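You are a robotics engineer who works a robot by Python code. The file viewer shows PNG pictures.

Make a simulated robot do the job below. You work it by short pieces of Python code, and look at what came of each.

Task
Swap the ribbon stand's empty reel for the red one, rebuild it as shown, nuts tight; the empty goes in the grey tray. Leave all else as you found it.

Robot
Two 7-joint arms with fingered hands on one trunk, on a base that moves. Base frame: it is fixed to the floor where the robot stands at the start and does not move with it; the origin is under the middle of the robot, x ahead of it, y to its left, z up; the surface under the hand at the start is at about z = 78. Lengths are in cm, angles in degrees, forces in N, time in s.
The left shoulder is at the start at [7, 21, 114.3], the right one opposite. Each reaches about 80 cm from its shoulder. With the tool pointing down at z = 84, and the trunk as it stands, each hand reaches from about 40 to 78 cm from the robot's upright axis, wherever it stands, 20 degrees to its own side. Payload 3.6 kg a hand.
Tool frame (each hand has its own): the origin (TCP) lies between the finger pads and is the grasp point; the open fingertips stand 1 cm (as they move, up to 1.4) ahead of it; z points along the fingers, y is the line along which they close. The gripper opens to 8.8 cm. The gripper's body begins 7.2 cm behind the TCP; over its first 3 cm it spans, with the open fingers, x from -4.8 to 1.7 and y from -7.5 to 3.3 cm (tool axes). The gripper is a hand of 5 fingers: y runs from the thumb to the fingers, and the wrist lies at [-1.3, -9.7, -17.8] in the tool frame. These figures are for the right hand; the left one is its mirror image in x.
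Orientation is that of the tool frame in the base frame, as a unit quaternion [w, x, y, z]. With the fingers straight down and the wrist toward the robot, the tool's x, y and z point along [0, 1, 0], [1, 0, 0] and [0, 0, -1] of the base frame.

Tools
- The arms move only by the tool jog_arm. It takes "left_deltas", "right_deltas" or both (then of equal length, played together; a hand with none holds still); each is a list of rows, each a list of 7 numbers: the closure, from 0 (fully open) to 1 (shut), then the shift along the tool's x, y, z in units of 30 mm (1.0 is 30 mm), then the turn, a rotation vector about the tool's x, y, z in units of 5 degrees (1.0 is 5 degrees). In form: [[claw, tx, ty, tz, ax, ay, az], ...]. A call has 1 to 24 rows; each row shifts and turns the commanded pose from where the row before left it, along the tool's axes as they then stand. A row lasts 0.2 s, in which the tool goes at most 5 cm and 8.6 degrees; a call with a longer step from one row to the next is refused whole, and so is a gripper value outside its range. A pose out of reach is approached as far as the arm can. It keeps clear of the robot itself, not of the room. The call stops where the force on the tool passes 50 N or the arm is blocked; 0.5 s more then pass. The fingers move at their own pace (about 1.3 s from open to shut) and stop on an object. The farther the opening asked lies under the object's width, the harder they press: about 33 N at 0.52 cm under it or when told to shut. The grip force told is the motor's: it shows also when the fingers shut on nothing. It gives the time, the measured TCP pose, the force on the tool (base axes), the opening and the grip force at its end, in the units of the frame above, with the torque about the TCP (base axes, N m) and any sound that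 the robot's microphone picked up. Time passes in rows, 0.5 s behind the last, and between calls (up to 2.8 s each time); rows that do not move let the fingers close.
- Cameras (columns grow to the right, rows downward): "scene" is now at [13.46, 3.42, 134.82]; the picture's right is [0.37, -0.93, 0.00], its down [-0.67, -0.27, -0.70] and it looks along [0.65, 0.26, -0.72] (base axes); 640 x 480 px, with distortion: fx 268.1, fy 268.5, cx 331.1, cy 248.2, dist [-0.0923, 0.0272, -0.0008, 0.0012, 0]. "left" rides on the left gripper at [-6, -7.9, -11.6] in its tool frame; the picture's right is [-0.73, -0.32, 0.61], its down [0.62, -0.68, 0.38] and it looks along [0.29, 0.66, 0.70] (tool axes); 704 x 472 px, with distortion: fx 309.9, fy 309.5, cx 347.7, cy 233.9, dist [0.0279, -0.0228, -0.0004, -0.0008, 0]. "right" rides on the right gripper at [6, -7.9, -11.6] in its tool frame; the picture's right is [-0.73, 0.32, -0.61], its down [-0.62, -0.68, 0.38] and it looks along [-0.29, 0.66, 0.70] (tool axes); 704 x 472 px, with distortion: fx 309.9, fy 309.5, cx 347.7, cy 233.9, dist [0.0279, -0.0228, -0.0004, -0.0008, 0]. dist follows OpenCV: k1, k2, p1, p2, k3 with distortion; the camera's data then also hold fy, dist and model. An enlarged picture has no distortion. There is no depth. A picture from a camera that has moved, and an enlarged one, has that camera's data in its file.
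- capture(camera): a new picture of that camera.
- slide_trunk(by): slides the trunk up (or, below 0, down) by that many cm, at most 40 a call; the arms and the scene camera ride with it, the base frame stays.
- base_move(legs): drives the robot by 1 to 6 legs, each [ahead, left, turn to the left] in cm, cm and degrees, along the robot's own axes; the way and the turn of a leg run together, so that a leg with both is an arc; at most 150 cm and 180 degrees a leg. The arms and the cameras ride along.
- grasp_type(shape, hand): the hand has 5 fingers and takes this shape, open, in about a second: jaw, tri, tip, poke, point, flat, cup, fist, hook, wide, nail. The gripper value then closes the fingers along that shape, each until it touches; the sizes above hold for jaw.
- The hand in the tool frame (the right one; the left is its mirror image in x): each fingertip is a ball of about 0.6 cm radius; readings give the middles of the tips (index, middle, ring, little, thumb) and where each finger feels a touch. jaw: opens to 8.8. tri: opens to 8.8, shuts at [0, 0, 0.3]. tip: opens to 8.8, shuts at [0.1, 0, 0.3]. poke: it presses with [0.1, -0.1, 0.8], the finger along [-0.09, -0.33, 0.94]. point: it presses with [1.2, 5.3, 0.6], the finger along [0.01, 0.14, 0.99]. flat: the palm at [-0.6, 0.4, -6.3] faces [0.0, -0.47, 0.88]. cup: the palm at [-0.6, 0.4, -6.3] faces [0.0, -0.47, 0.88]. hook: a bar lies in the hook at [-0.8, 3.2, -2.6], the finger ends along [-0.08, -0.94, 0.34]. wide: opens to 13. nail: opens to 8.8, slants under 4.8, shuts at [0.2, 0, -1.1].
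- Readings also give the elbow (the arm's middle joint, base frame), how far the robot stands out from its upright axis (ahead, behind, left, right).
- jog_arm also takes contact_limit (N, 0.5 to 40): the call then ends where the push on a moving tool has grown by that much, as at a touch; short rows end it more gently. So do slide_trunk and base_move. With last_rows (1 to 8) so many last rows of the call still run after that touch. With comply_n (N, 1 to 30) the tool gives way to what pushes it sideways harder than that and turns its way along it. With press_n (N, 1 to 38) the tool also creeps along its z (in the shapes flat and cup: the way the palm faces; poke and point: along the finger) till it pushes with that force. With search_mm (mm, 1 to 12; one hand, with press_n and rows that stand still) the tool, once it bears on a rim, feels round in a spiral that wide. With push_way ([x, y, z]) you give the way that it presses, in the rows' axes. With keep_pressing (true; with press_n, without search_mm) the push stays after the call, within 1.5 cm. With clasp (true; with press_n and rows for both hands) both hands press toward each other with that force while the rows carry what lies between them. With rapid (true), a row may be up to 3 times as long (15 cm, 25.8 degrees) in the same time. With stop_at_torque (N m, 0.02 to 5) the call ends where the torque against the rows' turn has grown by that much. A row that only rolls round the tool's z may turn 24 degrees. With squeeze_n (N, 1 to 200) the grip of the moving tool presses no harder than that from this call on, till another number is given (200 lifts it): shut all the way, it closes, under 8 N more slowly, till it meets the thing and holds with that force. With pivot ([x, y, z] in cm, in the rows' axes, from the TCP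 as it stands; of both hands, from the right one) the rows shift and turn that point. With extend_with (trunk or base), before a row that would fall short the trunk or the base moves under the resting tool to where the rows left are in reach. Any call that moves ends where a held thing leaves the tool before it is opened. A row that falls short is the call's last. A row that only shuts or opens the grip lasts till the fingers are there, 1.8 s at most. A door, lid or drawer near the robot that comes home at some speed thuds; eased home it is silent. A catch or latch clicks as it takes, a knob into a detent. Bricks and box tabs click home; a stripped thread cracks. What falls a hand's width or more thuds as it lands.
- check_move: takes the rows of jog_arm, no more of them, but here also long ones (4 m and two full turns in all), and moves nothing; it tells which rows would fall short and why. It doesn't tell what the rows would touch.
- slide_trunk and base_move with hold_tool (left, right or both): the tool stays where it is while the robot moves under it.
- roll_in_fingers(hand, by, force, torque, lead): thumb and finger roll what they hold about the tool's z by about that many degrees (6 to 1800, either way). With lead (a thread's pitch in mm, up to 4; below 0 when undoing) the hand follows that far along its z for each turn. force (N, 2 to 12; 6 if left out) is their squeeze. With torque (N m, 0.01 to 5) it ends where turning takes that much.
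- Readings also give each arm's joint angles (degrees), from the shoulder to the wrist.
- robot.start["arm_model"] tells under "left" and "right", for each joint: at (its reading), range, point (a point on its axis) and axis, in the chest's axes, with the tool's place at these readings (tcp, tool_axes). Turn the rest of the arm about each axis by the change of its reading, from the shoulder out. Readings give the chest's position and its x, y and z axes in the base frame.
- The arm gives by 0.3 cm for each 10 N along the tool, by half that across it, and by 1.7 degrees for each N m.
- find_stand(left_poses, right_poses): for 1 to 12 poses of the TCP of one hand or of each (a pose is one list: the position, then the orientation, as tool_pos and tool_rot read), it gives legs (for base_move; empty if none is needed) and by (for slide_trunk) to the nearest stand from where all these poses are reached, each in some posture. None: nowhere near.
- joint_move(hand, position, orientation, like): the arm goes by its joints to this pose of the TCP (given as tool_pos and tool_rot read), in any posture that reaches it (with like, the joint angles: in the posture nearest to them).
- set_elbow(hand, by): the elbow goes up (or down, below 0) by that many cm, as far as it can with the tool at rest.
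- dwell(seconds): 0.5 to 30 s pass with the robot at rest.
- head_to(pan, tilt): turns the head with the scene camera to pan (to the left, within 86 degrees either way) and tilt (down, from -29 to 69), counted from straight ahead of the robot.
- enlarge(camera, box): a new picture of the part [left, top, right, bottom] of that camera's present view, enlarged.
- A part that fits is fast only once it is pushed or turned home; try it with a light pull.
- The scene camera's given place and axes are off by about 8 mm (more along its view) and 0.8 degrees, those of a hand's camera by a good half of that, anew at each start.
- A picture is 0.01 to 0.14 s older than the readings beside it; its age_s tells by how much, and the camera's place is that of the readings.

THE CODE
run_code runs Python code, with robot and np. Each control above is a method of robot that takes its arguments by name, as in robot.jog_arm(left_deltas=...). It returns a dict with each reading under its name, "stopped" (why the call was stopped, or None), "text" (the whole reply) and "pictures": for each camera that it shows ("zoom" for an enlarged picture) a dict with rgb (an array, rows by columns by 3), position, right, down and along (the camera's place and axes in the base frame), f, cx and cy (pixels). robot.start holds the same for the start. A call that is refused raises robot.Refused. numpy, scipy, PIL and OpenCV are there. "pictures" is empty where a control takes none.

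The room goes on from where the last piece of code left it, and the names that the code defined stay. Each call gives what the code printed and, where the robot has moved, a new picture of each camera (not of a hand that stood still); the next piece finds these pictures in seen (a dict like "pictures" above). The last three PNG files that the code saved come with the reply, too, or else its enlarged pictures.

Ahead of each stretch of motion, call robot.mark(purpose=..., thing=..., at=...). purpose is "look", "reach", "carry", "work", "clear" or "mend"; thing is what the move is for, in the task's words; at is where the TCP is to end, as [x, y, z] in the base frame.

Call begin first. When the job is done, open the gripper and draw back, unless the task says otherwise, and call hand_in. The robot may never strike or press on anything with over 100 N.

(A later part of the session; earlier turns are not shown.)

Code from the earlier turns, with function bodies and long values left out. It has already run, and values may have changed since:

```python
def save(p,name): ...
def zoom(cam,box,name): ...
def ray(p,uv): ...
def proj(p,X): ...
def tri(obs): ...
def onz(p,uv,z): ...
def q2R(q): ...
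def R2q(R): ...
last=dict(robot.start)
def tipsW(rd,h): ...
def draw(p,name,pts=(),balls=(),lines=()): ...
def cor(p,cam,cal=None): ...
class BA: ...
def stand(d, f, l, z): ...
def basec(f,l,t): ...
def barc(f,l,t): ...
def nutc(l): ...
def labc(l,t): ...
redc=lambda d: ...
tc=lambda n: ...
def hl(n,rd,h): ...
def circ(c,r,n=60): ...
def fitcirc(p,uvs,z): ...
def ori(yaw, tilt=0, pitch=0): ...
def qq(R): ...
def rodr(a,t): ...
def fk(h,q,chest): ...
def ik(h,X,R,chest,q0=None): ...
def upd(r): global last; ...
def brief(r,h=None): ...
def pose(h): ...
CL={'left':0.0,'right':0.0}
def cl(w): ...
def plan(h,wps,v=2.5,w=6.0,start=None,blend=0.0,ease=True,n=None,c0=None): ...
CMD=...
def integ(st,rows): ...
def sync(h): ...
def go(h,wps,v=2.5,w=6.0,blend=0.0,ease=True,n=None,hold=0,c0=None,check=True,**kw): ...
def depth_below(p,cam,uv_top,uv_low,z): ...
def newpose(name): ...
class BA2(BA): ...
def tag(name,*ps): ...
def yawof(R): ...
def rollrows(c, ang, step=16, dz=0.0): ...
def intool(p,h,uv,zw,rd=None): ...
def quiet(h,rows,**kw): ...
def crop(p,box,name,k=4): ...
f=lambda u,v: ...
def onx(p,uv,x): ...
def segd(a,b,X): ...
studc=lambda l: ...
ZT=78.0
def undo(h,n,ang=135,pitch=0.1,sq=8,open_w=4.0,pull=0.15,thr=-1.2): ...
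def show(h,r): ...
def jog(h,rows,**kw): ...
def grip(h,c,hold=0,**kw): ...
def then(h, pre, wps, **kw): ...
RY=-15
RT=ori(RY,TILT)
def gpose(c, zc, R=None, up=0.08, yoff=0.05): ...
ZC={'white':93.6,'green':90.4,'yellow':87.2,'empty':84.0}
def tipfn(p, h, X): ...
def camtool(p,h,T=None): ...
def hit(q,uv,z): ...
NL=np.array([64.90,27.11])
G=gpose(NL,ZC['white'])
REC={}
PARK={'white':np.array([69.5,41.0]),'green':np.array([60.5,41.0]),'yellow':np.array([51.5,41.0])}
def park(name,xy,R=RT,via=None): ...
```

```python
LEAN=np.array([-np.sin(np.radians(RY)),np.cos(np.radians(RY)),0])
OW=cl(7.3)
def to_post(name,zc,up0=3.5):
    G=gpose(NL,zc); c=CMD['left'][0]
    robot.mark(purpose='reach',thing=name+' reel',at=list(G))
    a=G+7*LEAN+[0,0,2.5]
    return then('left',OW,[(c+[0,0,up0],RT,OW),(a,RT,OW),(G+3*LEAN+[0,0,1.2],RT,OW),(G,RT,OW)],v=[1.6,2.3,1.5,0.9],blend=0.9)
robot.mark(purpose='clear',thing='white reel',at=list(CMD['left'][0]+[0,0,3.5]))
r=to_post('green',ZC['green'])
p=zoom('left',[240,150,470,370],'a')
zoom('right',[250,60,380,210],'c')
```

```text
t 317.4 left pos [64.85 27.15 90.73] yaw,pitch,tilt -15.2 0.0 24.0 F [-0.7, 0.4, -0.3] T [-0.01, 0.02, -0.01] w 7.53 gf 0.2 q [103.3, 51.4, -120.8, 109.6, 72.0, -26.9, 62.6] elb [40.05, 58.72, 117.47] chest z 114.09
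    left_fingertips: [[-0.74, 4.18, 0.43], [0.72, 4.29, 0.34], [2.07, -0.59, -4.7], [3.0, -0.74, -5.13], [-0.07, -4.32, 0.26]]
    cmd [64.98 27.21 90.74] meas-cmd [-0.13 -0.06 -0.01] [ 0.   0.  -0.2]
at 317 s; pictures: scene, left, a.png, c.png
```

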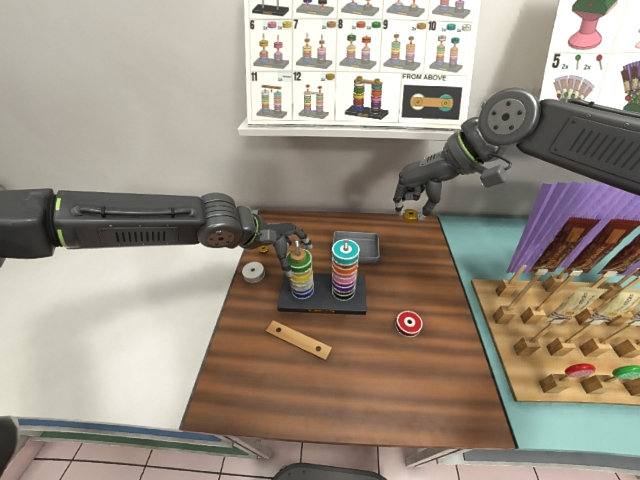

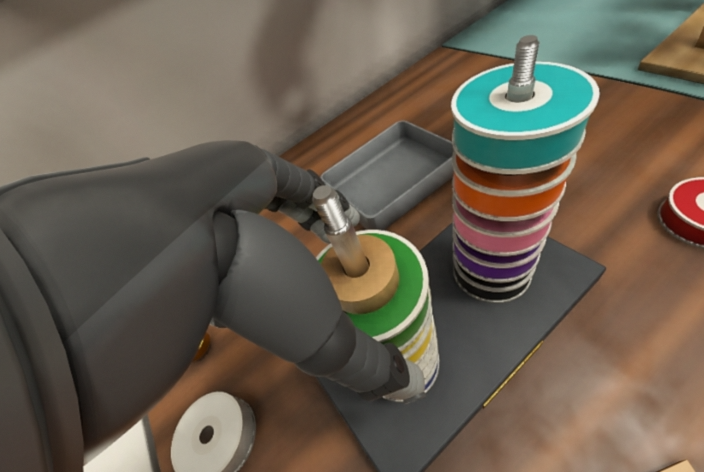

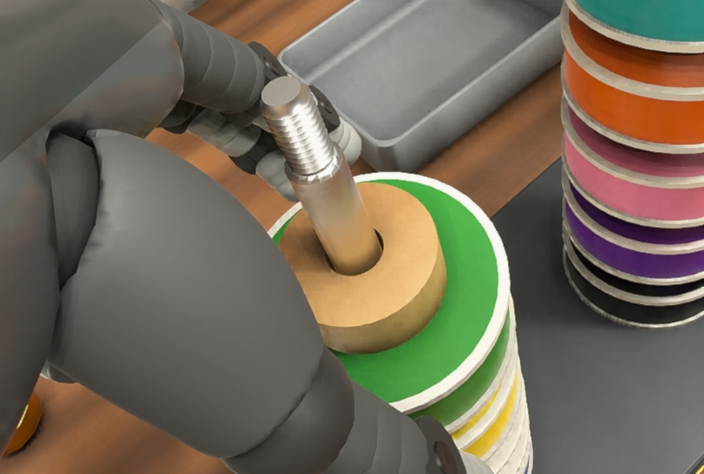

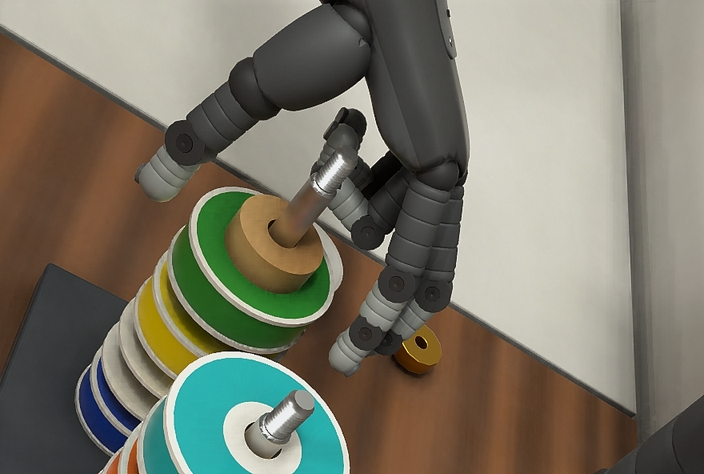

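```python
def take(name,sq=6):
    r=grip('left',1,hold=2,squeeze_n=sq)
    REC[name]=dict(pose=CMD['left'],pic=zoom('left',[270,190,470,370],'a'))
def lift(name,dest,ztop=99.1):
    robot.mark(purpose='carry',thing=name+' reel with its spacer',at=list(dest))
    c=CMD['left'][0]; n=int(np.ceil((ztop-c[2])/0.65))
    r=go('left',[([c[0],c[1],ztop],None,1)],n=n,ease=False,contact_limit=4)
    REC[name]['pic2']=zoom('left',[270,190,470,370],'b'); REC[name]['pose2']=CMD['left']
    zoom('right',[250,40,380,190],'c'); return r
take('green')
if np.linalg.norm(last['left_mean force'])<2.5: r=lift('green',gpose(PARK['green'],79))
```

```text
t 319.6 left pos [64.86 27.15 90.71] yaw,pitch,tilt -15.2 0.0 24.0 F [0.0, -0.6, 0.3] T [0.03, 0.0, -0.02] w 5.18 gf 6.1 q [103.3, 51.5, -120.8, 109.6, 72.0, -26.9, 62.6] elb [40.05, 58.72, 117.47] chest z 114.09
    left_mean force: [0.23, -0.08, 0.26]
    left_fingertips: [[-0.84, 2.85, 0.3], [0.65, 2.88, 0.23], [2.06, -0.62, -4.99], [2.97, -0.62, -5.56], [0.02, -3.37, 0.34]]
    left_touch: [[-0.63, 2.5, 0.34], [0.57, 2.48, 0.41], -, -, [-0.05, -2.96, 0.33]]
    cmd [64.98 27.21 90.74] meas-cmd [-0.12 -0.06 -0.03] [ 0.   0.  -0.2]
t 323.7 left pos [64.94 27.21 99.07] yaw,pitch,tilt -15.2 0.0 24.0 F [0.1, 0.8, -0.9] T [-0.02, -0.03, -0.01] w 4.91 gf 6.0 q [112.3, 53.5, -116.6, 111.5, 86.7, -35.5, 54.3] elb [38.19, 58.96, 120.69] chest z 114.29
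    left_fingertips: [[-0.77, 2.8, 0.38], [0.65, 2.88, 0.23], [2.18, -0.4, -5.43], [3.06, -0.46, -5.87], [0.02, -3.37, 0.34]]
    left_touch: [[-0.54, 2.44, 0.38], [0.66, 2.48, 0.31], -, -, [0.21, -3.0, 0.27]]
    cmd [64.98 27.21 99.1 ] meas-cmd [-0.04  0.   -0.03] [ 0.   0.  -0.2]
at 324 s; pictures: scene, left, a.png, b.png, c.png
```

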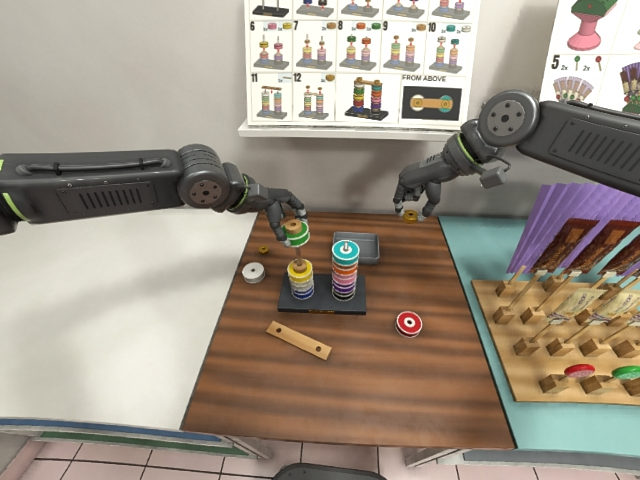

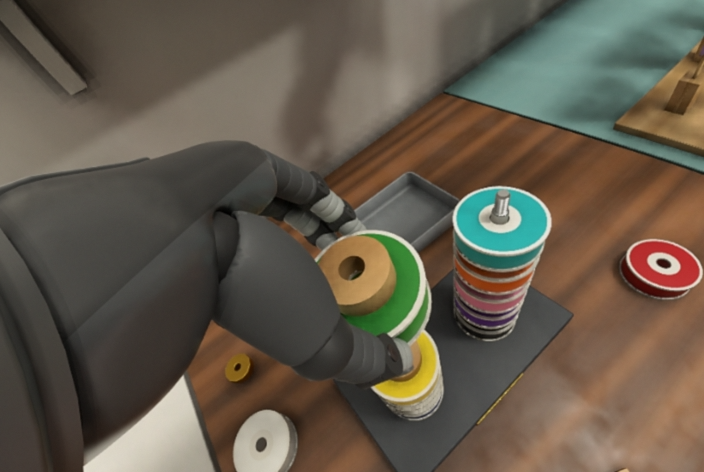

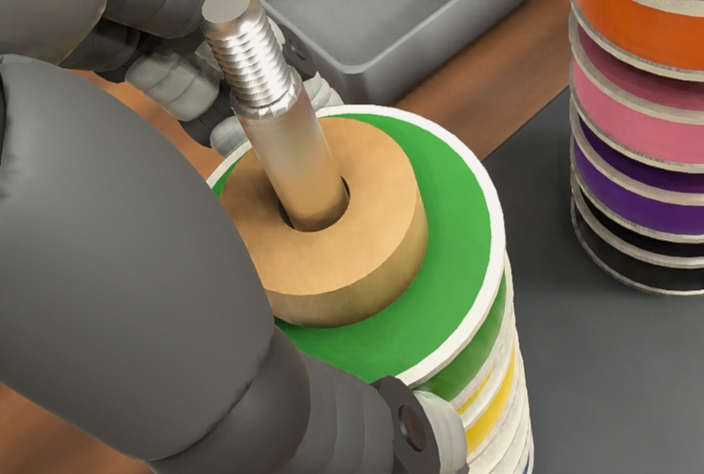

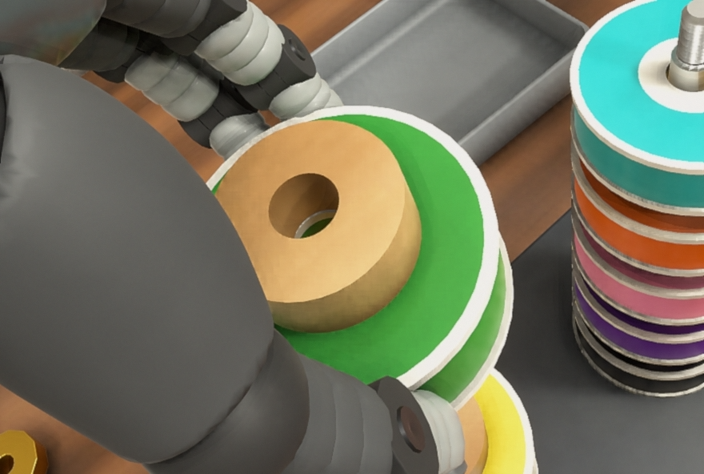

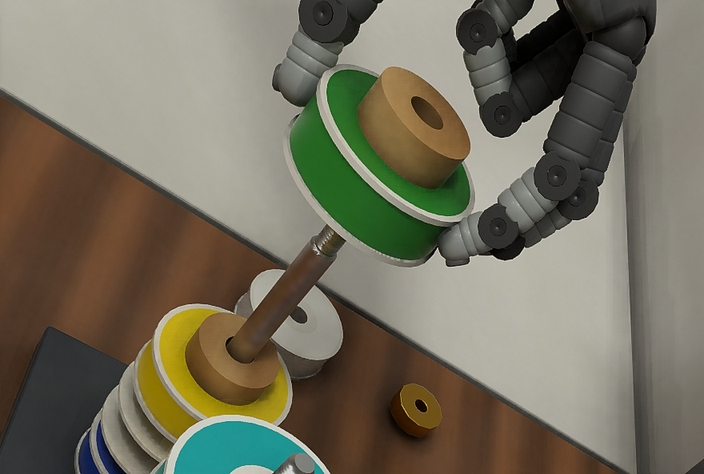

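```python
r=park('green',PARK['green'])
```

```text
t 327.5 left pos [60.51 41.32 80.24] yaw,pitch,tilt -15.1 -0.1 24.0 F [-0.3, -0.6, 0.1] T [0.0, 0.05, 0.02] w 4.85 gf 5.7 q [87.5, 69.7, -121.4, 103.0, 99.0, -15.1, 13.2] elb [31.74, 64.11, 112.33] chest z 114.28
    left_fingertips: [[-0.77, 2.8, 0.38], [0.69, 2.85, 0.32], [2.18, -0.4, -5.43], [3.06, -0.46, -5.87], [-0.02, -3.39, 0.18]]
    left_touch: [[-0.62, 2.41, 0.3], [0.58, 2.39, 0.28], -, -, [0.06, -2.98, 0.2]]
    cmd [60.58 41.1  80.14] meas-cmd [-0.07  0.22  0.1 ] [-0.  -0.  -0.1]
t 329.2 left pos [60.71 41.28 79.31] yaw,pitch,tilt -15.1 0.1 23.8 F [0.0, 0.0, 1.4] T [0.01, -0.02, 0.0] w 4.84 gf 5.9 q [85.9, 68.7, -121.2, 101.9, 99.1, -13.9, 12.9] elb [32.16, 63.75, 111.73] chest z 114.28
    left_fingertips: [[-0.77, 2.8, 0.38], [0.69, 2.85, 0.32], [2.18, -0.4, -5.43], [3.06, -0.46, -5.87], [-0.02, -3.39, 0.18]]
    left_touch: [[-0.54, 2.41, 0.19], [0.6, 2.45, 0.3], -, -, [0.07, -2.99, 0.24]]
   STOPPED: stopped in row 5 (left hand): the force on the tool changed by as much as was asked; the commanded pose now li
    cmd [60.58 41.1  79.31] meas-cmd [0.13 0.18 0.  ] [ 0.2 -0.  -0.1]
at 329 s; pictures: scene, left, a.png
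```

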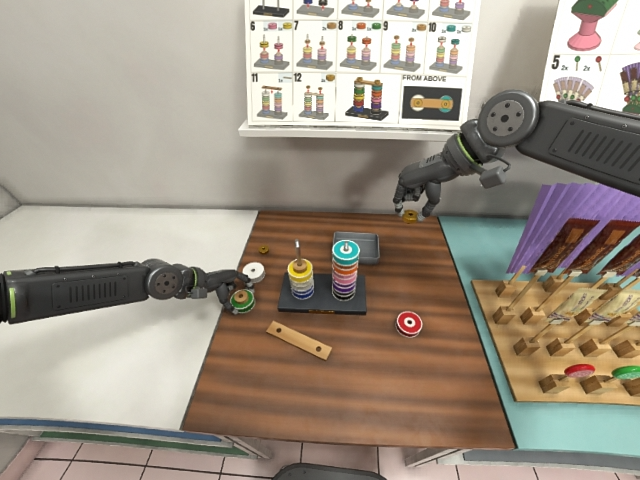

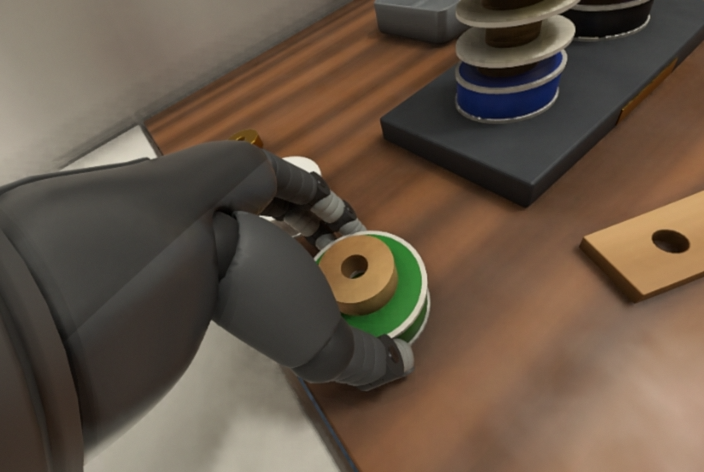

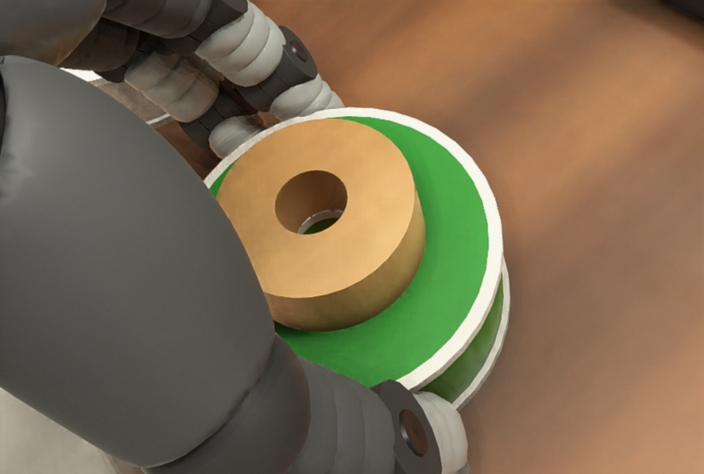

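```python
RW=cl(6.5)
def to_post(name,zc,up0=4.0):
    G=gpose(NL,zc); c=CMD['left'][0]
    robot.mark(purpose='reach',thing=name+' reel',at=list(G))
    a=G+7*LEAN+[0,0,2.5]
    return then('left',RW,[(c+[0,0,up0],RT,RW),(a,RT,OW),(G+3*LEAN+[0,0,1.2],RT,OW),(G,RT,OW)],v=[1.4,2.3,1.5,0.9],blend=0.8)
robot.mark(purpose='clear',thing='green reel',at=list(CMD['left'][0]+[0,0,4]))
r=to_post('yellow',ZC['yellow'],up0=5)
p=zoom('left',[220,100,470,370],'a')
zoom('right',[230,60,380,230],'c')
```

```text
t 334.1 left pos [65.13 27.29 87.76] yaw,pitch,tilt -15.1 0.1 23.8 F [-0.6, -0.3, -0.1] T [0.05, 0.03, 0.01] w 7.22 gf 0.2 q [95.2, 51.5, -116.6, 107.3, 66.7, -26.4, 63.1] elb [40.1, 58.57, 114.89] chest z 114.19
    left_fingertips: [[-0.67, 4.3, 0.32], [0.73, 4.16, 0.31], [2.08, -0.59, -4.64], [2.96, -0.68, -5.18], [0.02, -4.25, 0.19]]
    cmd [64.98 27.21 87.54] meas-cmd [0.15 0.08 0.22] [ 0.2 -0.  -0.1]
at 334 s; pictures: scene, left, a.png, c.png
```

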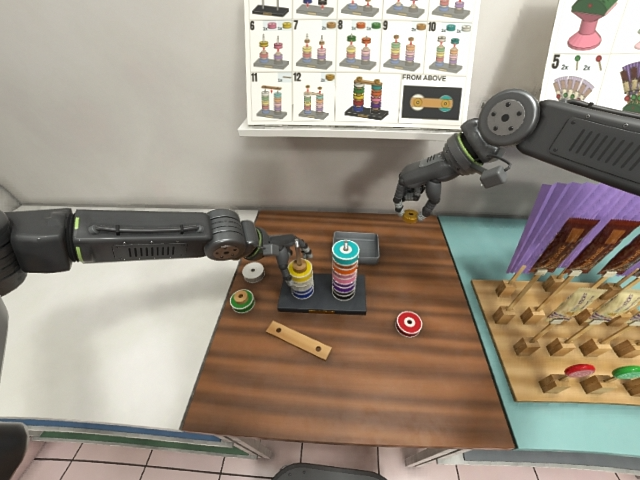

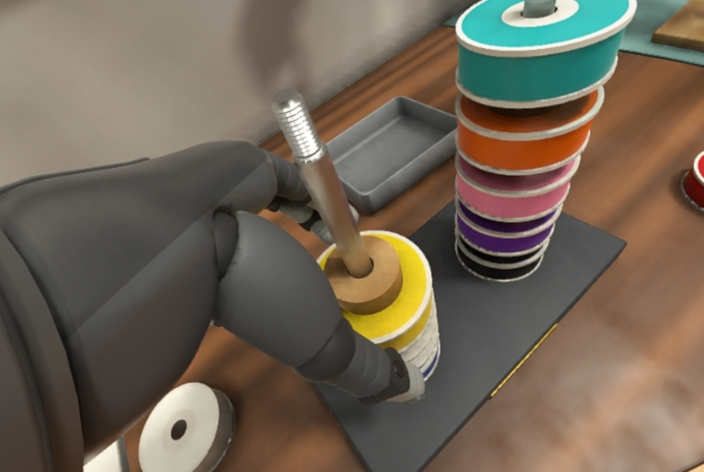

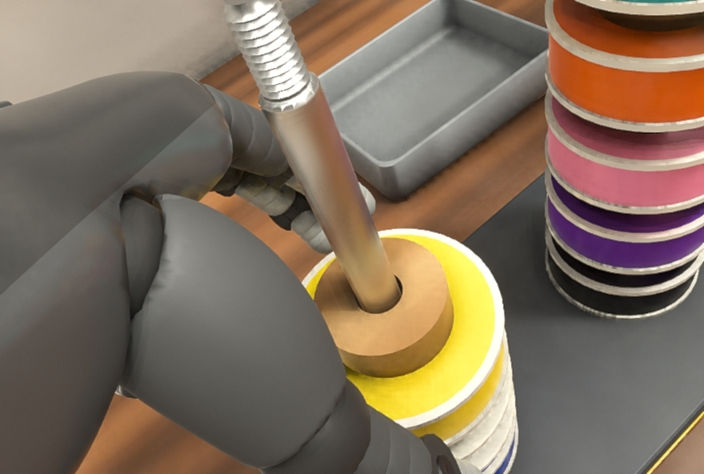

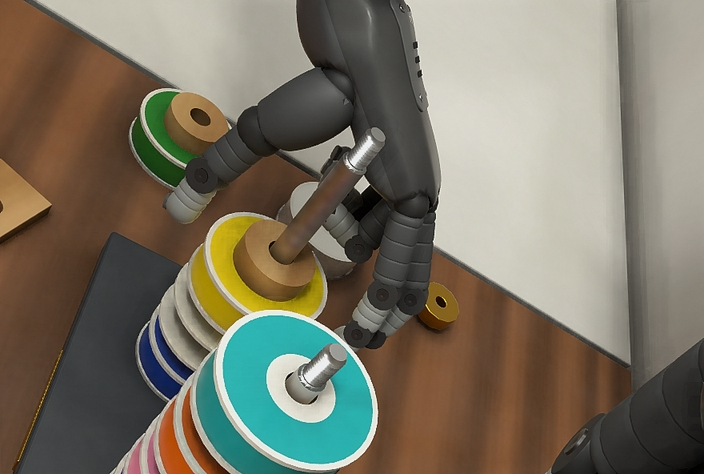

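```python
def take(name,sq=6,shift=None,R=None):
    rows=[]
    if shift is not None: rows,_=plan('left',[(CMD['left'][0]+shift,None,CL['left']+0.04)],start=CMD['left'],n=1)
    r=jog('left',rows+[[1,0,0,0,0,0,0]]*3,squeeze_n=sq)
    REC[name]=dict(pose=CMD['left'],pic=zoom('left',[270,190,470,370],'a'))
CMD['left']=(CMD['left'][0]+[0.03,0.06,0.12],CMD['left'][1])
take('yellow',shift=gpose(NL,ZC['yellow'])-CMD['left'][0])
if np.linalg.norm(last['left_mean force'])<2.5: r=lift('yellow',gpose(PARK['yellow'],79))
```

```text
t 336.4 left pos [65.08 27.2  87.48] yaw,pitch,tilt -15.1 0.1 23.8 F [-0.3, 0.2, 0.1] T [-0.02, -0.02, -0.01] w 4.9 gf 5.8 q [95.0, 51.5, -116.4, 107.5, 66.1, -26.5, 63.7] elb [40.38, 58.54, 114.9] chest z 114.19
    left_mean force: [-0.32, 0.36, 0.04]
    left_fingertips: [[-0.8, 2.99, 0.39], [0.7, 2.97, 0.3], [2.11, -0.59, -5.32], [3.04, -0.61, -5.84], [0.05, -3.28, 0.14]]
    left_touch: [[-0.6, 2.61, 0.26], [0.6, 2.57, 0.41], -, -, [-0.14, -2.79, 0.27]]
    cmd [64.98 27.21 87.54] meas-cmd [ 0.1  -0.01 -0.06] [ 0.2 -0.  -0.1]
t 341.6 left pos [64.86 27.2  99.05] yaw,pitch,tilt -15.1 0.1 23.8 F [-0.4, 0.6, -0.1] T [0.03, 0.0, 0.0] w 4.91 gf 5.7 q [109.6, 54.2, -113.1, 111.4, 85.8, -37.4, 54.0] elb [38.56, 59.46, 120.31] chest z 114.15
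    left_fingertips: [[-0.8, 2.99, 0.39], [0.7, 2.97, 0.3], [2.06, -0.44, -5.46], [3.13, -0.54, -5.96], [-0.01, -3.16, 0.19]]
    left_touch: [[-0.67, 2.58, 0.28], [0.66, 2.62, 0.28], -, -, [-0.07, -2.75, 0.33]]
    cmd [64.98 27.21 99.1 ] meas-cmd [-0.12 -0.01 -0.05] [ 0.2 -0.  -0.1]
at 342 s; pictures: scene, left, a.png, b.png, c.png
```

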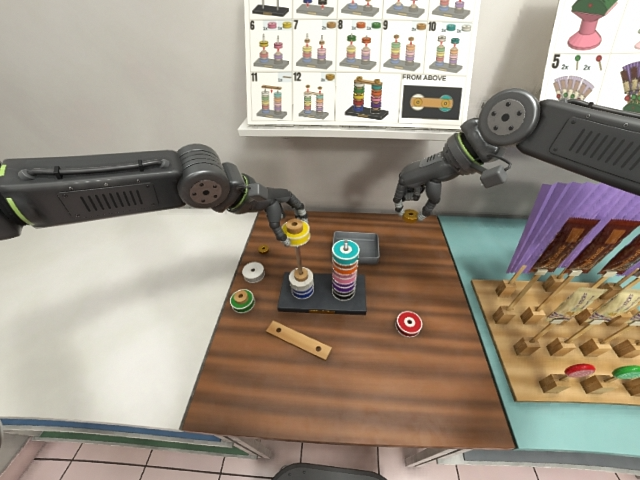

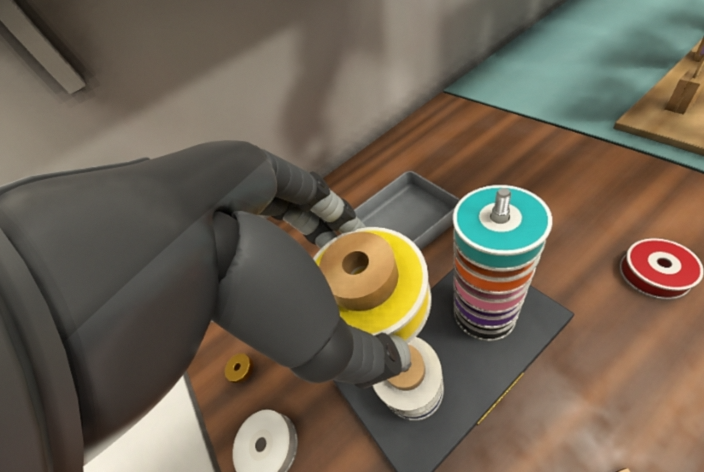

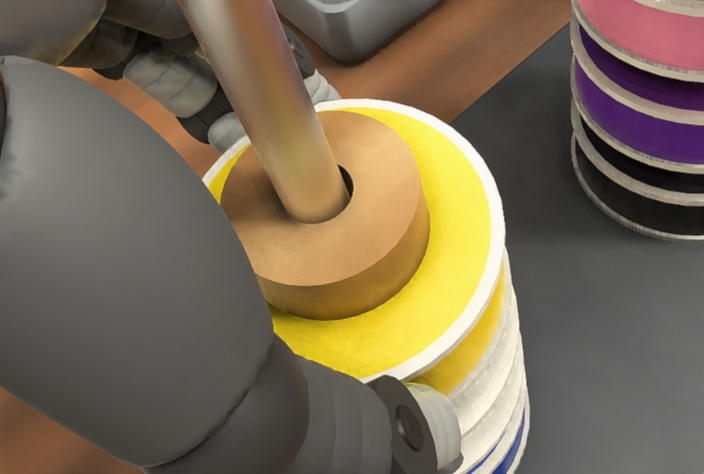

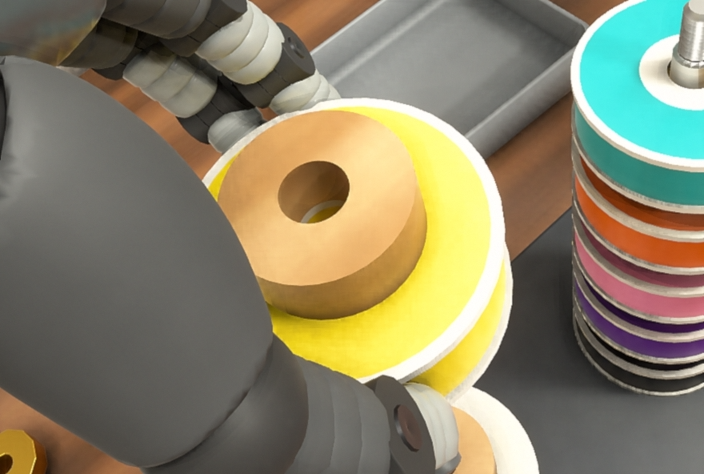

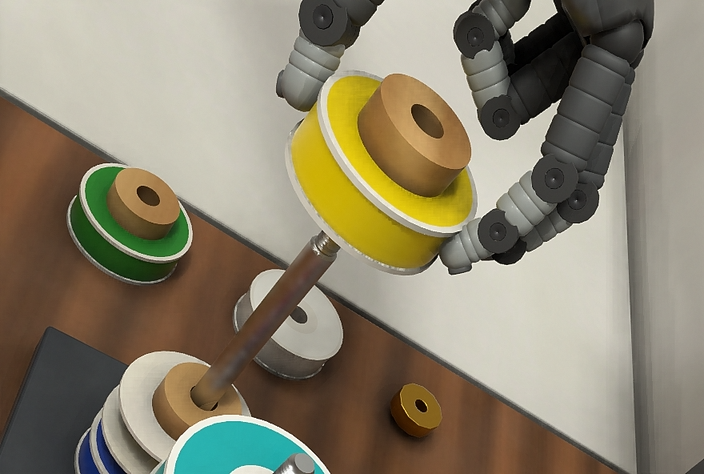

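```python
PARK['yellow']=np.array([51.0,41.0])
r=park('yellow',PARK['yellow'])
zoom('scene',[268,235,348,315],'c')
```

```text
t 346.1 left pos [51.33 41.03 79.95] yaw,pitch,tilt -15.1 0.0 24.0 F [-0.8, 0.2, -0.6] T [0.01, 0.0, 0.0] w 4.8 gf 5.7 q [87.4, 83.9, -125.7, 121.0, 66.7, -14.8, 37.4] elb [24.61, 66.17, 112.03] chest z 114.13
    left_fingertips: [[-0.8, 2.99, 0.39], [0.71, 3.0, 0.36], [2.11, -0.29, -5.49], [3.15, -0.41, -5.86], [-0.01, -3.16, 0.19]]
    left_touch: [[-0.74, 2.64, 0.36], [0.6, 2.57, 0.42], -, -, [-0.12, -2.83, 0.32]]
    cmd [51.08 41.1  80.14] meas-cmd [ 0.25 -0.07 -0.19] [ 0.   0.  -0.1]
t 347.7 left pos [51.05 41.08 79.29] yaw,pitch,tilt -15.1 -0.1 23.9 F [0.1, 0.7, 0.3] T [-0.01, -0.01, -0.04] w 4.8 gf 5.8 q [86.0, 83.4, -125.6, 120.2, 64.8, -13.6, 38.8] elb [25.06, 66.16, 112.23] chest z 114.13
    left_fingertips: [[-0.8, 2.99, 0.39], [0.71, 3.03, 0.31], [2.11, -0.29, -5.49], [3.15, -0.41, -5.86], [-0.01, -3.16, 0.19]]
    left_touch: [[-0.73, 2.6, 0.37], [0.58, 2.58, 0.41], -, -, [-0.07, -2.75, 0.36]]
   STOPPED: stopped in row 5 (left hand): the force on the tool changed by as much as was asked; the commanded pose now li
    cmd [51.08 41.1  79.28] meas-cmd [-0.03 -0.02  0.01] [ 0.  -0.1 -0.1]
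at 348 s; pictures: scene, left, a.png, c.png
```

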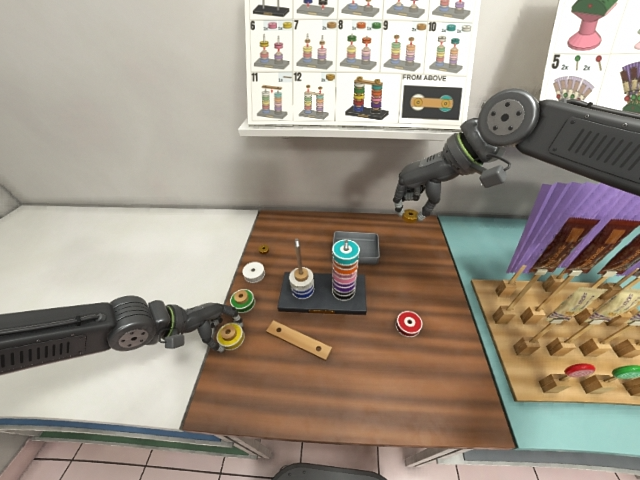

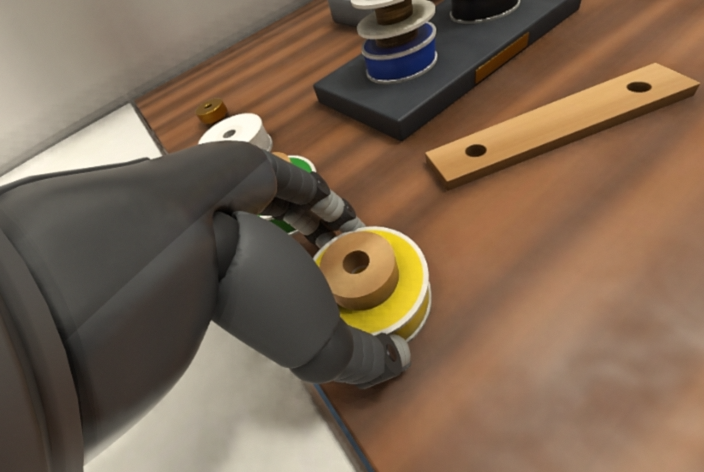

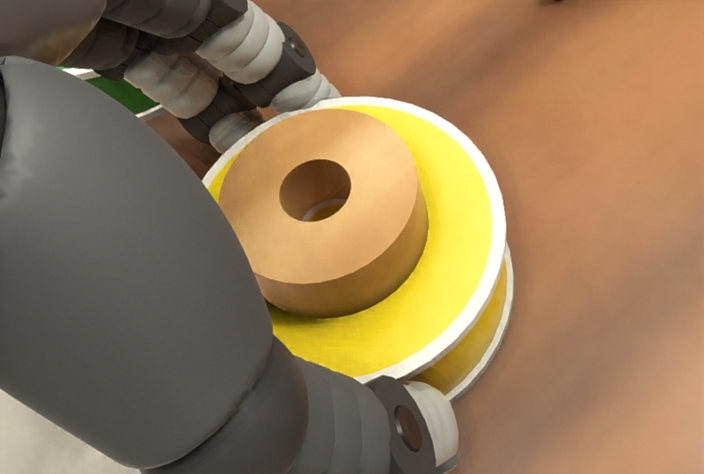

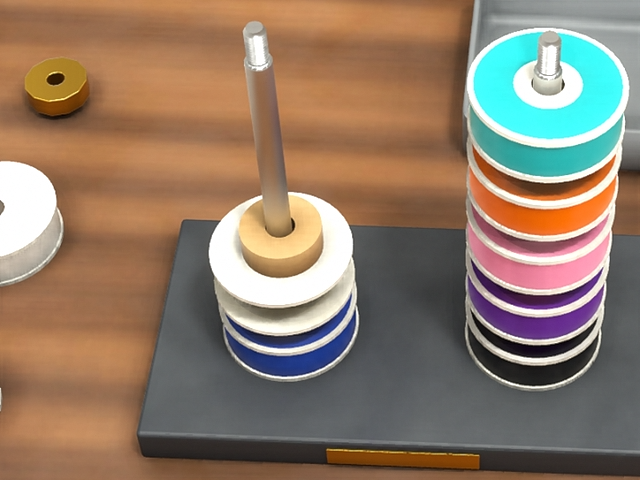

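```python
robot.mark(purpose='clear',thing='yellow reel',at=list(CMD['left'][0]+[0,0,5]))
r=to_post('empty',ZC['empty'],up0=5.5)
p=zoom('left',[270,190,470,370],'b')
if np.linalg.norm(pose('left')[0]-CMD['left'][0])<0.35: take('empty',sq=4)
```

```text
t 353.2 left pos [64.88 27.13 84.45] yaw,pitch,tilt -15.0 -0.0 23.9 F [-1.2, 0.2, 0.2] T [-0.02, 0.01, 0.02] w 7.43 gf 0.1 q [84.6, 51.7, -109.1, 105.1, 61.0, -27.3, 62.6] elb [39.91, 58.05, 111.25] chest z 114.45
    left_fingertips: [[-0.64, 4.23, 0.36], [0.64, 4.26, 0.32], [2.14, -0.62, -4.6], [3.03, -0.72, -5.22], [0.01, -4.28, 0.32]]
    cmd [64.98 27.21 84.34] meas-cmd [-0.1  -0.08  0.11] [ 0.1 -0.1 -0. ]
t 355.5 left pos [64.91 27.19 84.37] yaw,pitch,tilt -15.0 -0.0 23.9 F [1.8, -1.0, -0.8] T [0.01, -0.01, -0.03] w 4.19 gf 4.5 q [84.5, 51.7, -109.1, 105.1, 60.9, -27.2, 62.7] elb [39.91, 58.05, 111.25] chest z 114.43
    left_mean force: [0.71, -0.09, -0.06]
    left_fingertips: [[-0.73, 2.86, 0.39], [0.64, 2.6, 0.45], [2.07, -0.57, -5.04], [3.04, -0.73, -5.58], [-0.07, -2.65, 0.25]]
    left_touch: [[-0.8, 2.59, 0.0], [0.93, 2.49, 1.02], -, -, [-0.09, -2.56, -0.63]]
    cmd [64.98 27.21 84.34] meas-cmd [-0.07 -0.02  0.03] [ 0.1 -0.1 -0. ]
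at 356 s; pictures: scene, left, b.png, a.png
```

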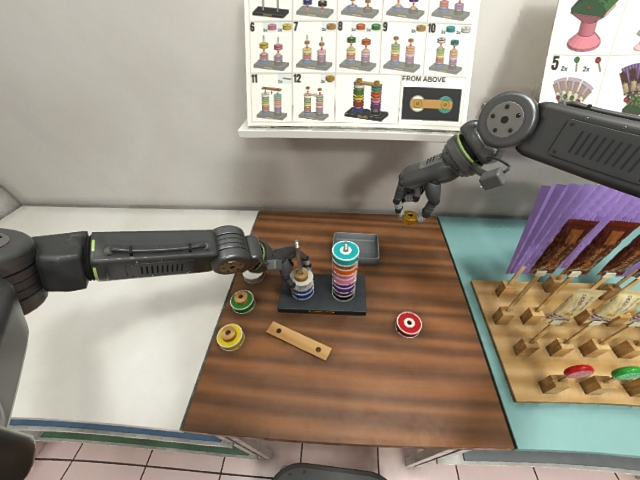

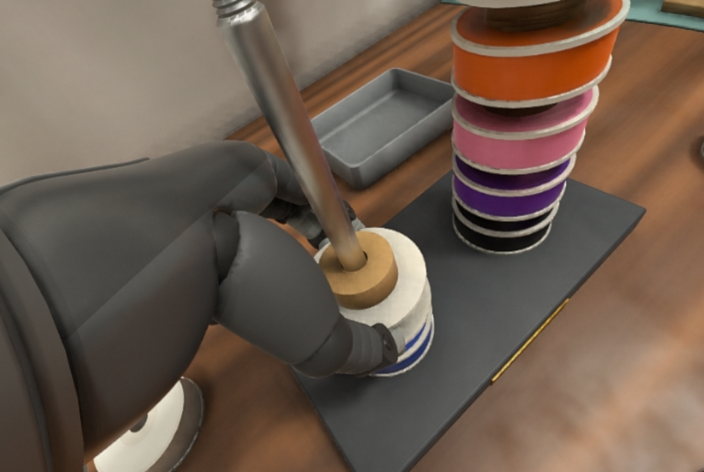

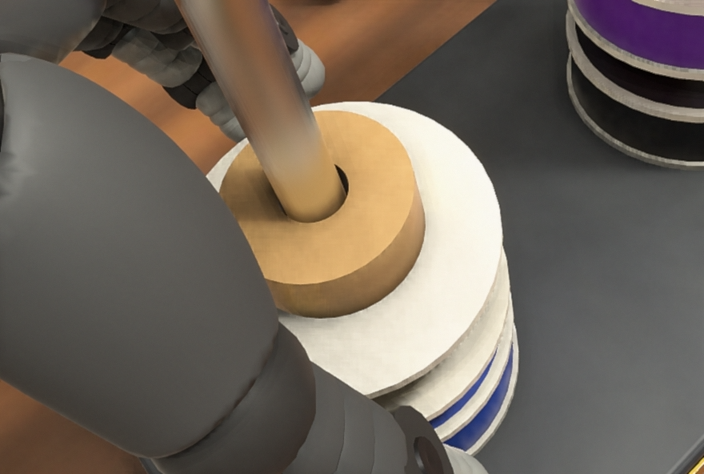

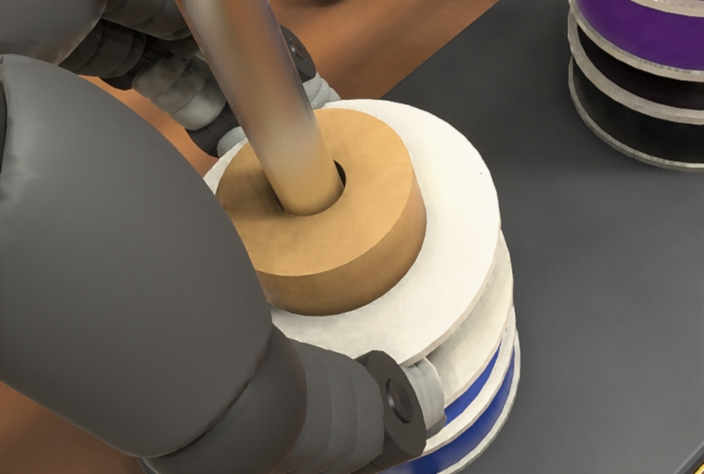

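```python
SP=np.array([52.0,11.5]); RS=ori(-30)
robot.mark(purpose='carry',thing='empty reel with its spacer',at=[*SP,79.3])
c=CMD['left'][0]
r=go('left',[([c[0],c[1],90.3],None,1)],n=10,ease=False,contact_limit=4)
if not r.get('stopped'):
    r=go('left',[(gpose(NL,94.3,ori(RY)),ori(RY),1)],n=9,ease=False,contact_limit=4)
zoom('left',[270,190,470,370],'b'); zoom('right',[250,60,380,210],'c')
```

```text
t 358.6 left pos [65.03 27.22 90.3 ] yaw,pitch,tilt -15.0 -0.0 23.9 F [2.7, -0.8, -1.5] T [0.0, -0.02, 0.0] w 4.21 gf 4.2 q [93.2, 53.8, -109.0, 109.4, 70.0, -32.4, 59.2] elb [39.3, 59.24, 114.37] chest z 114.28
    left_fingertips: [[-0.73, 2.86, 0.39], [0.69, 2.58, 0.28], [2.14, -0.56, -5.2], [3.1, -0.53, -5.72], [-0.14, -2.69, 0.22]]
    left_touch: [[-0.83, 2.52, -0.05], [0.89, 2.55, 1.06], -, -, [-0.2, -2.59, -0.59]]
    cmd [64.98 27.21 90.3 ] meas-cmd [0.05 0.01 0.  ] [ 0.1 -0.1 -0. ]
t 361.3 left pos [65.01 27.04 94.59] yaw,pitch,tilt -14.9 -0.1 -0.1 F [-1.4, 2.7, -0.7] T [-0.02, 0.0, 0.01] w 3.9 gf 3.7 q [103.5, 45.1, -109.9, 115.0, 59.5, -57.6, 66.9] elb [42.27, 56.06, 118.9] chest z 114.39
    left_fingertips: [[-0.68, 2.61, 0.3], [0.73, 2.2, 0.36], [2.14, -0.56, -5.2], [3.1, -0.53, -5.72], [0.04, -2.7, 0.18]]
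    left_touch: [[-0.82, 2.61, -0.58], [0.77, 2.42, -0.21], -, -, [0.02, -2.66, -0.46]]
    cmd [64.95 27.1  94.66] meas-cmd [ 0.06 -0.06 -0.07] [ 0.1 -0.1  0.1]
at 361 s; pictures: scene, left, b.png, c.png
```

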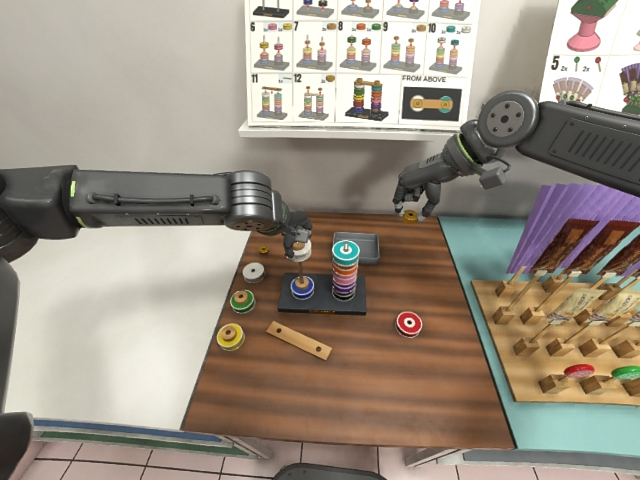

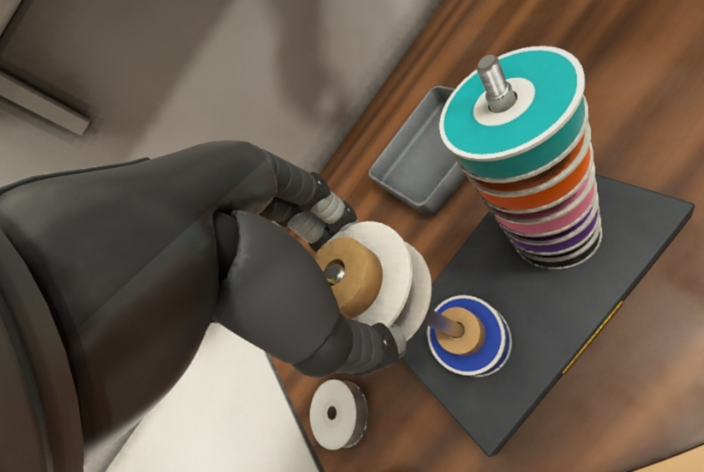

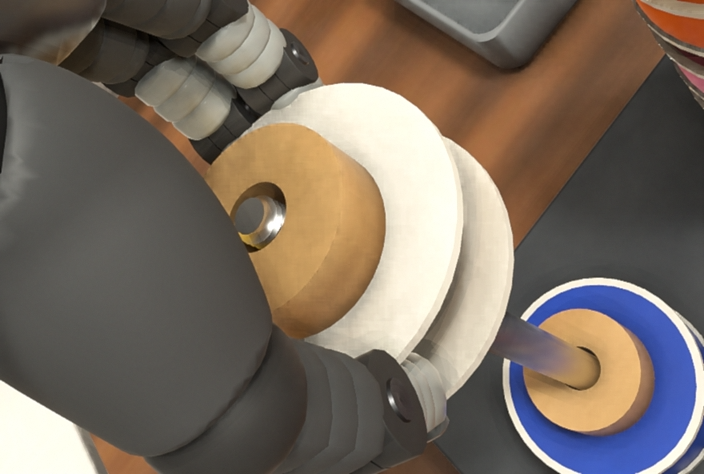

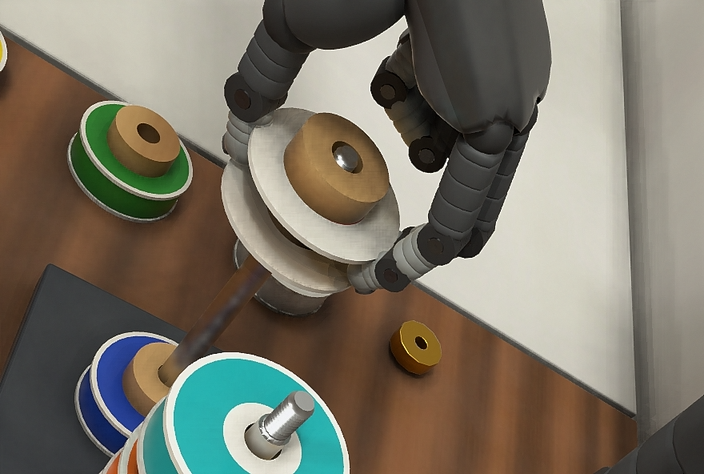

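```python
c=CMD['left'][0]
r=go('left',[(c+[-0.04,0.1,0.8],None,1),(c+[-0.04,0.1,4.2],None,1)],v=0.42,ease=False,contact_limit=5)
zoom('left',[270,190,470,370],'b'); zoom('right',[250,40,380,190],'c')
```

```text
t 364.0 left pos [64.9  27.23 98.77] yaw,pitch,tilt -15.0 0.1 0.1 F [0.3, 0.3, 0.1] T [0.0, 0.0, 0.0] w 3.93 gf 3.8 q [107.6, 46.2, -106.9, 115.2, 66.3, -60.6, 62.9] elb [41.0, 56.26, 120.63] chest z 114.39
    left_fingertips: [[-0.84, 2.64, 0.33], [0.73, 2.2, 0.36], [2.14, -0.56, -5.2], [3.1, -0.53, -5.72], [-0.11, -2.66, 0.23]]
    left_touch: [[-0.76, 2.74, -0.65], [0.78, 2.39, 0.13], -, -, [-0.1, -2.5, -0.36]]
    cmd [64.91 27.2  98.86] meas-cmd [-0.01  0.03 -0.09] [-0.1  0.1  0. ]
at 364 s; pictures: scene, left, b.png, c.png
```

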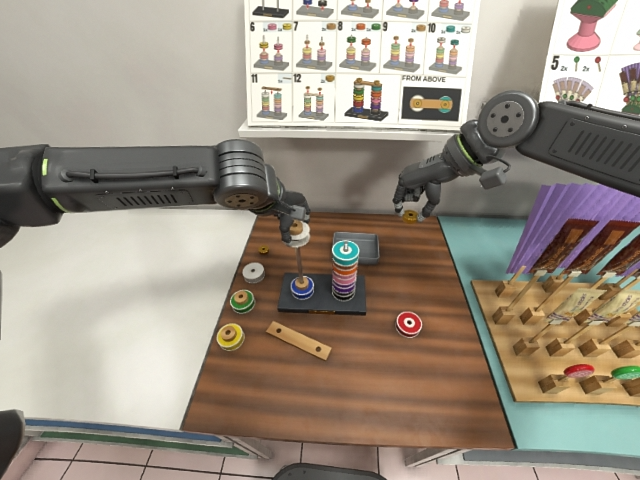

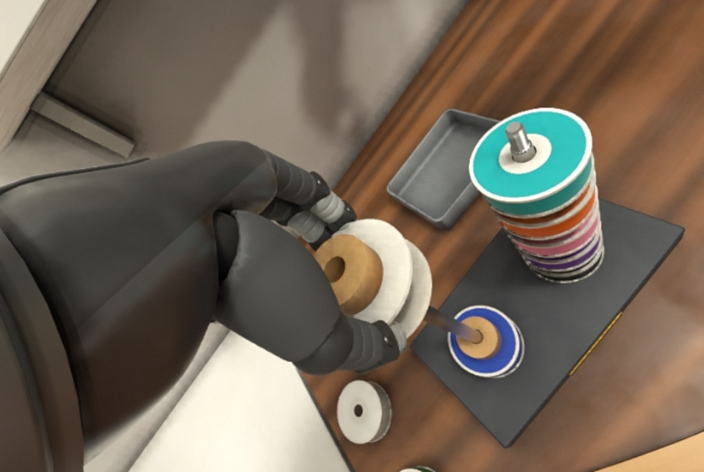

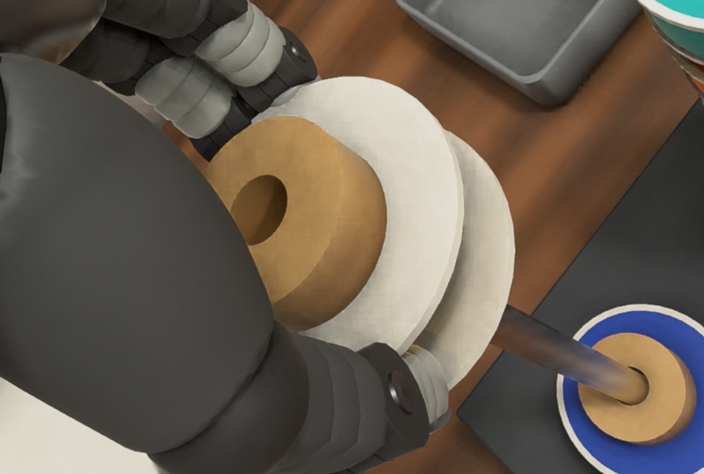

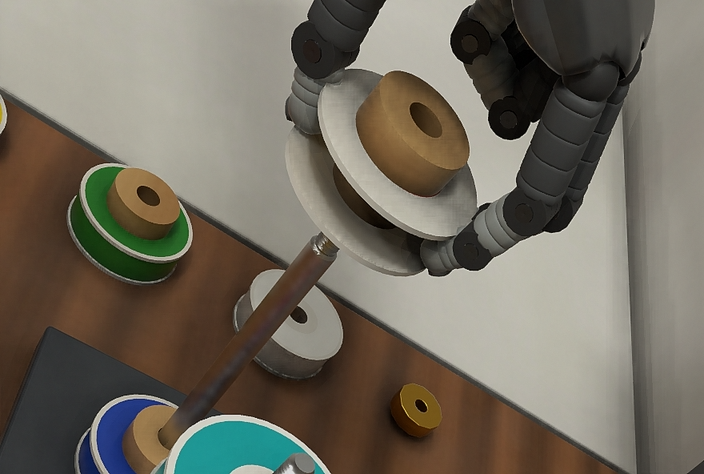

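```python
r=go('left',[([56,22,98.8],ori(-25),1),([52.3,12.5,91],RS,1),([*SP,80.1],RS,1)],v=1.9,blend=1.8)
r=go('left',[([*SP,78.85],RS,1)],v=0.23,ease=False,contact_limit=2.5)
zoom('left',[270,190,470,370],'b'); zoom('right',[0,300,160,440],'c')
```

```text
t 369.1 left pos [52.06 11.45 80.1 ] yaw,pitch,tilt -30.2 0.2 0.3 F [0.2, 0.4, -0.1] T [0.02, -0.01, 0.0] w 3.94 gf 3.8 q [84.7, 19.6, -117.2, 119.9, 29.6, -63.6, 92.6] elb [48.29, 43.85, 109.8] chest z 113.87
    left_fingertips: [[-0.65, 2.75, 0.37], [0.73, 2.2, 0.36], [2.14, -0.56, -5.2], [3.1, -0.53, -5.72], [-0.02, -2.6, 0.17]]
    left_touch: [[-0.7, 2.68, -0.71], [0.73, 2.41, -0.07], -, -, [0.0, -2.53, -0.45]]
    cmd [52.  11.5 80.1] meas-cmd [ 0.06 -0.05  0.  ] [-0.2  0.3 -0.2]
t 371.1 left pos [51.97 11.46 79.12] yaw,pitch,tilt -30.2 0.2 0.3 F [0.1, 0.5, 0.0] T [-0.02, 0.01, 0.04] w 3.88 gf 3.8 q [83.1, 19.4, -117.6, 118.6, 28.0, -63.2, 92.6] elb [48.36, 43.78, 108.94] chest z 113.87
    left_fingertips: [[-0.65, 2.75, 0.37], [0.65, 2.08, 0.26], [2.14, -0.56, -5.2], [3.1, -0.53, -5.72], [-0.02, -2.6, 0.17]]
    left_touch: [[-0.7, 2.74, -0.41], [0.77, 2.4, -0.12], -, -, [0.05, -2.47, -0.48]]
   STOPPED: stopped in row 6 (left hand): the force on the tool changed by as much as was asked; the commanded pose now li
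    cmd [52.   11.5  79.12] meas-cmd [-0.03 -0.04 -0.  ] [-0.2  0.3 -0.2]
at 371 s; pictures: scene, left, b.png, c.png
```

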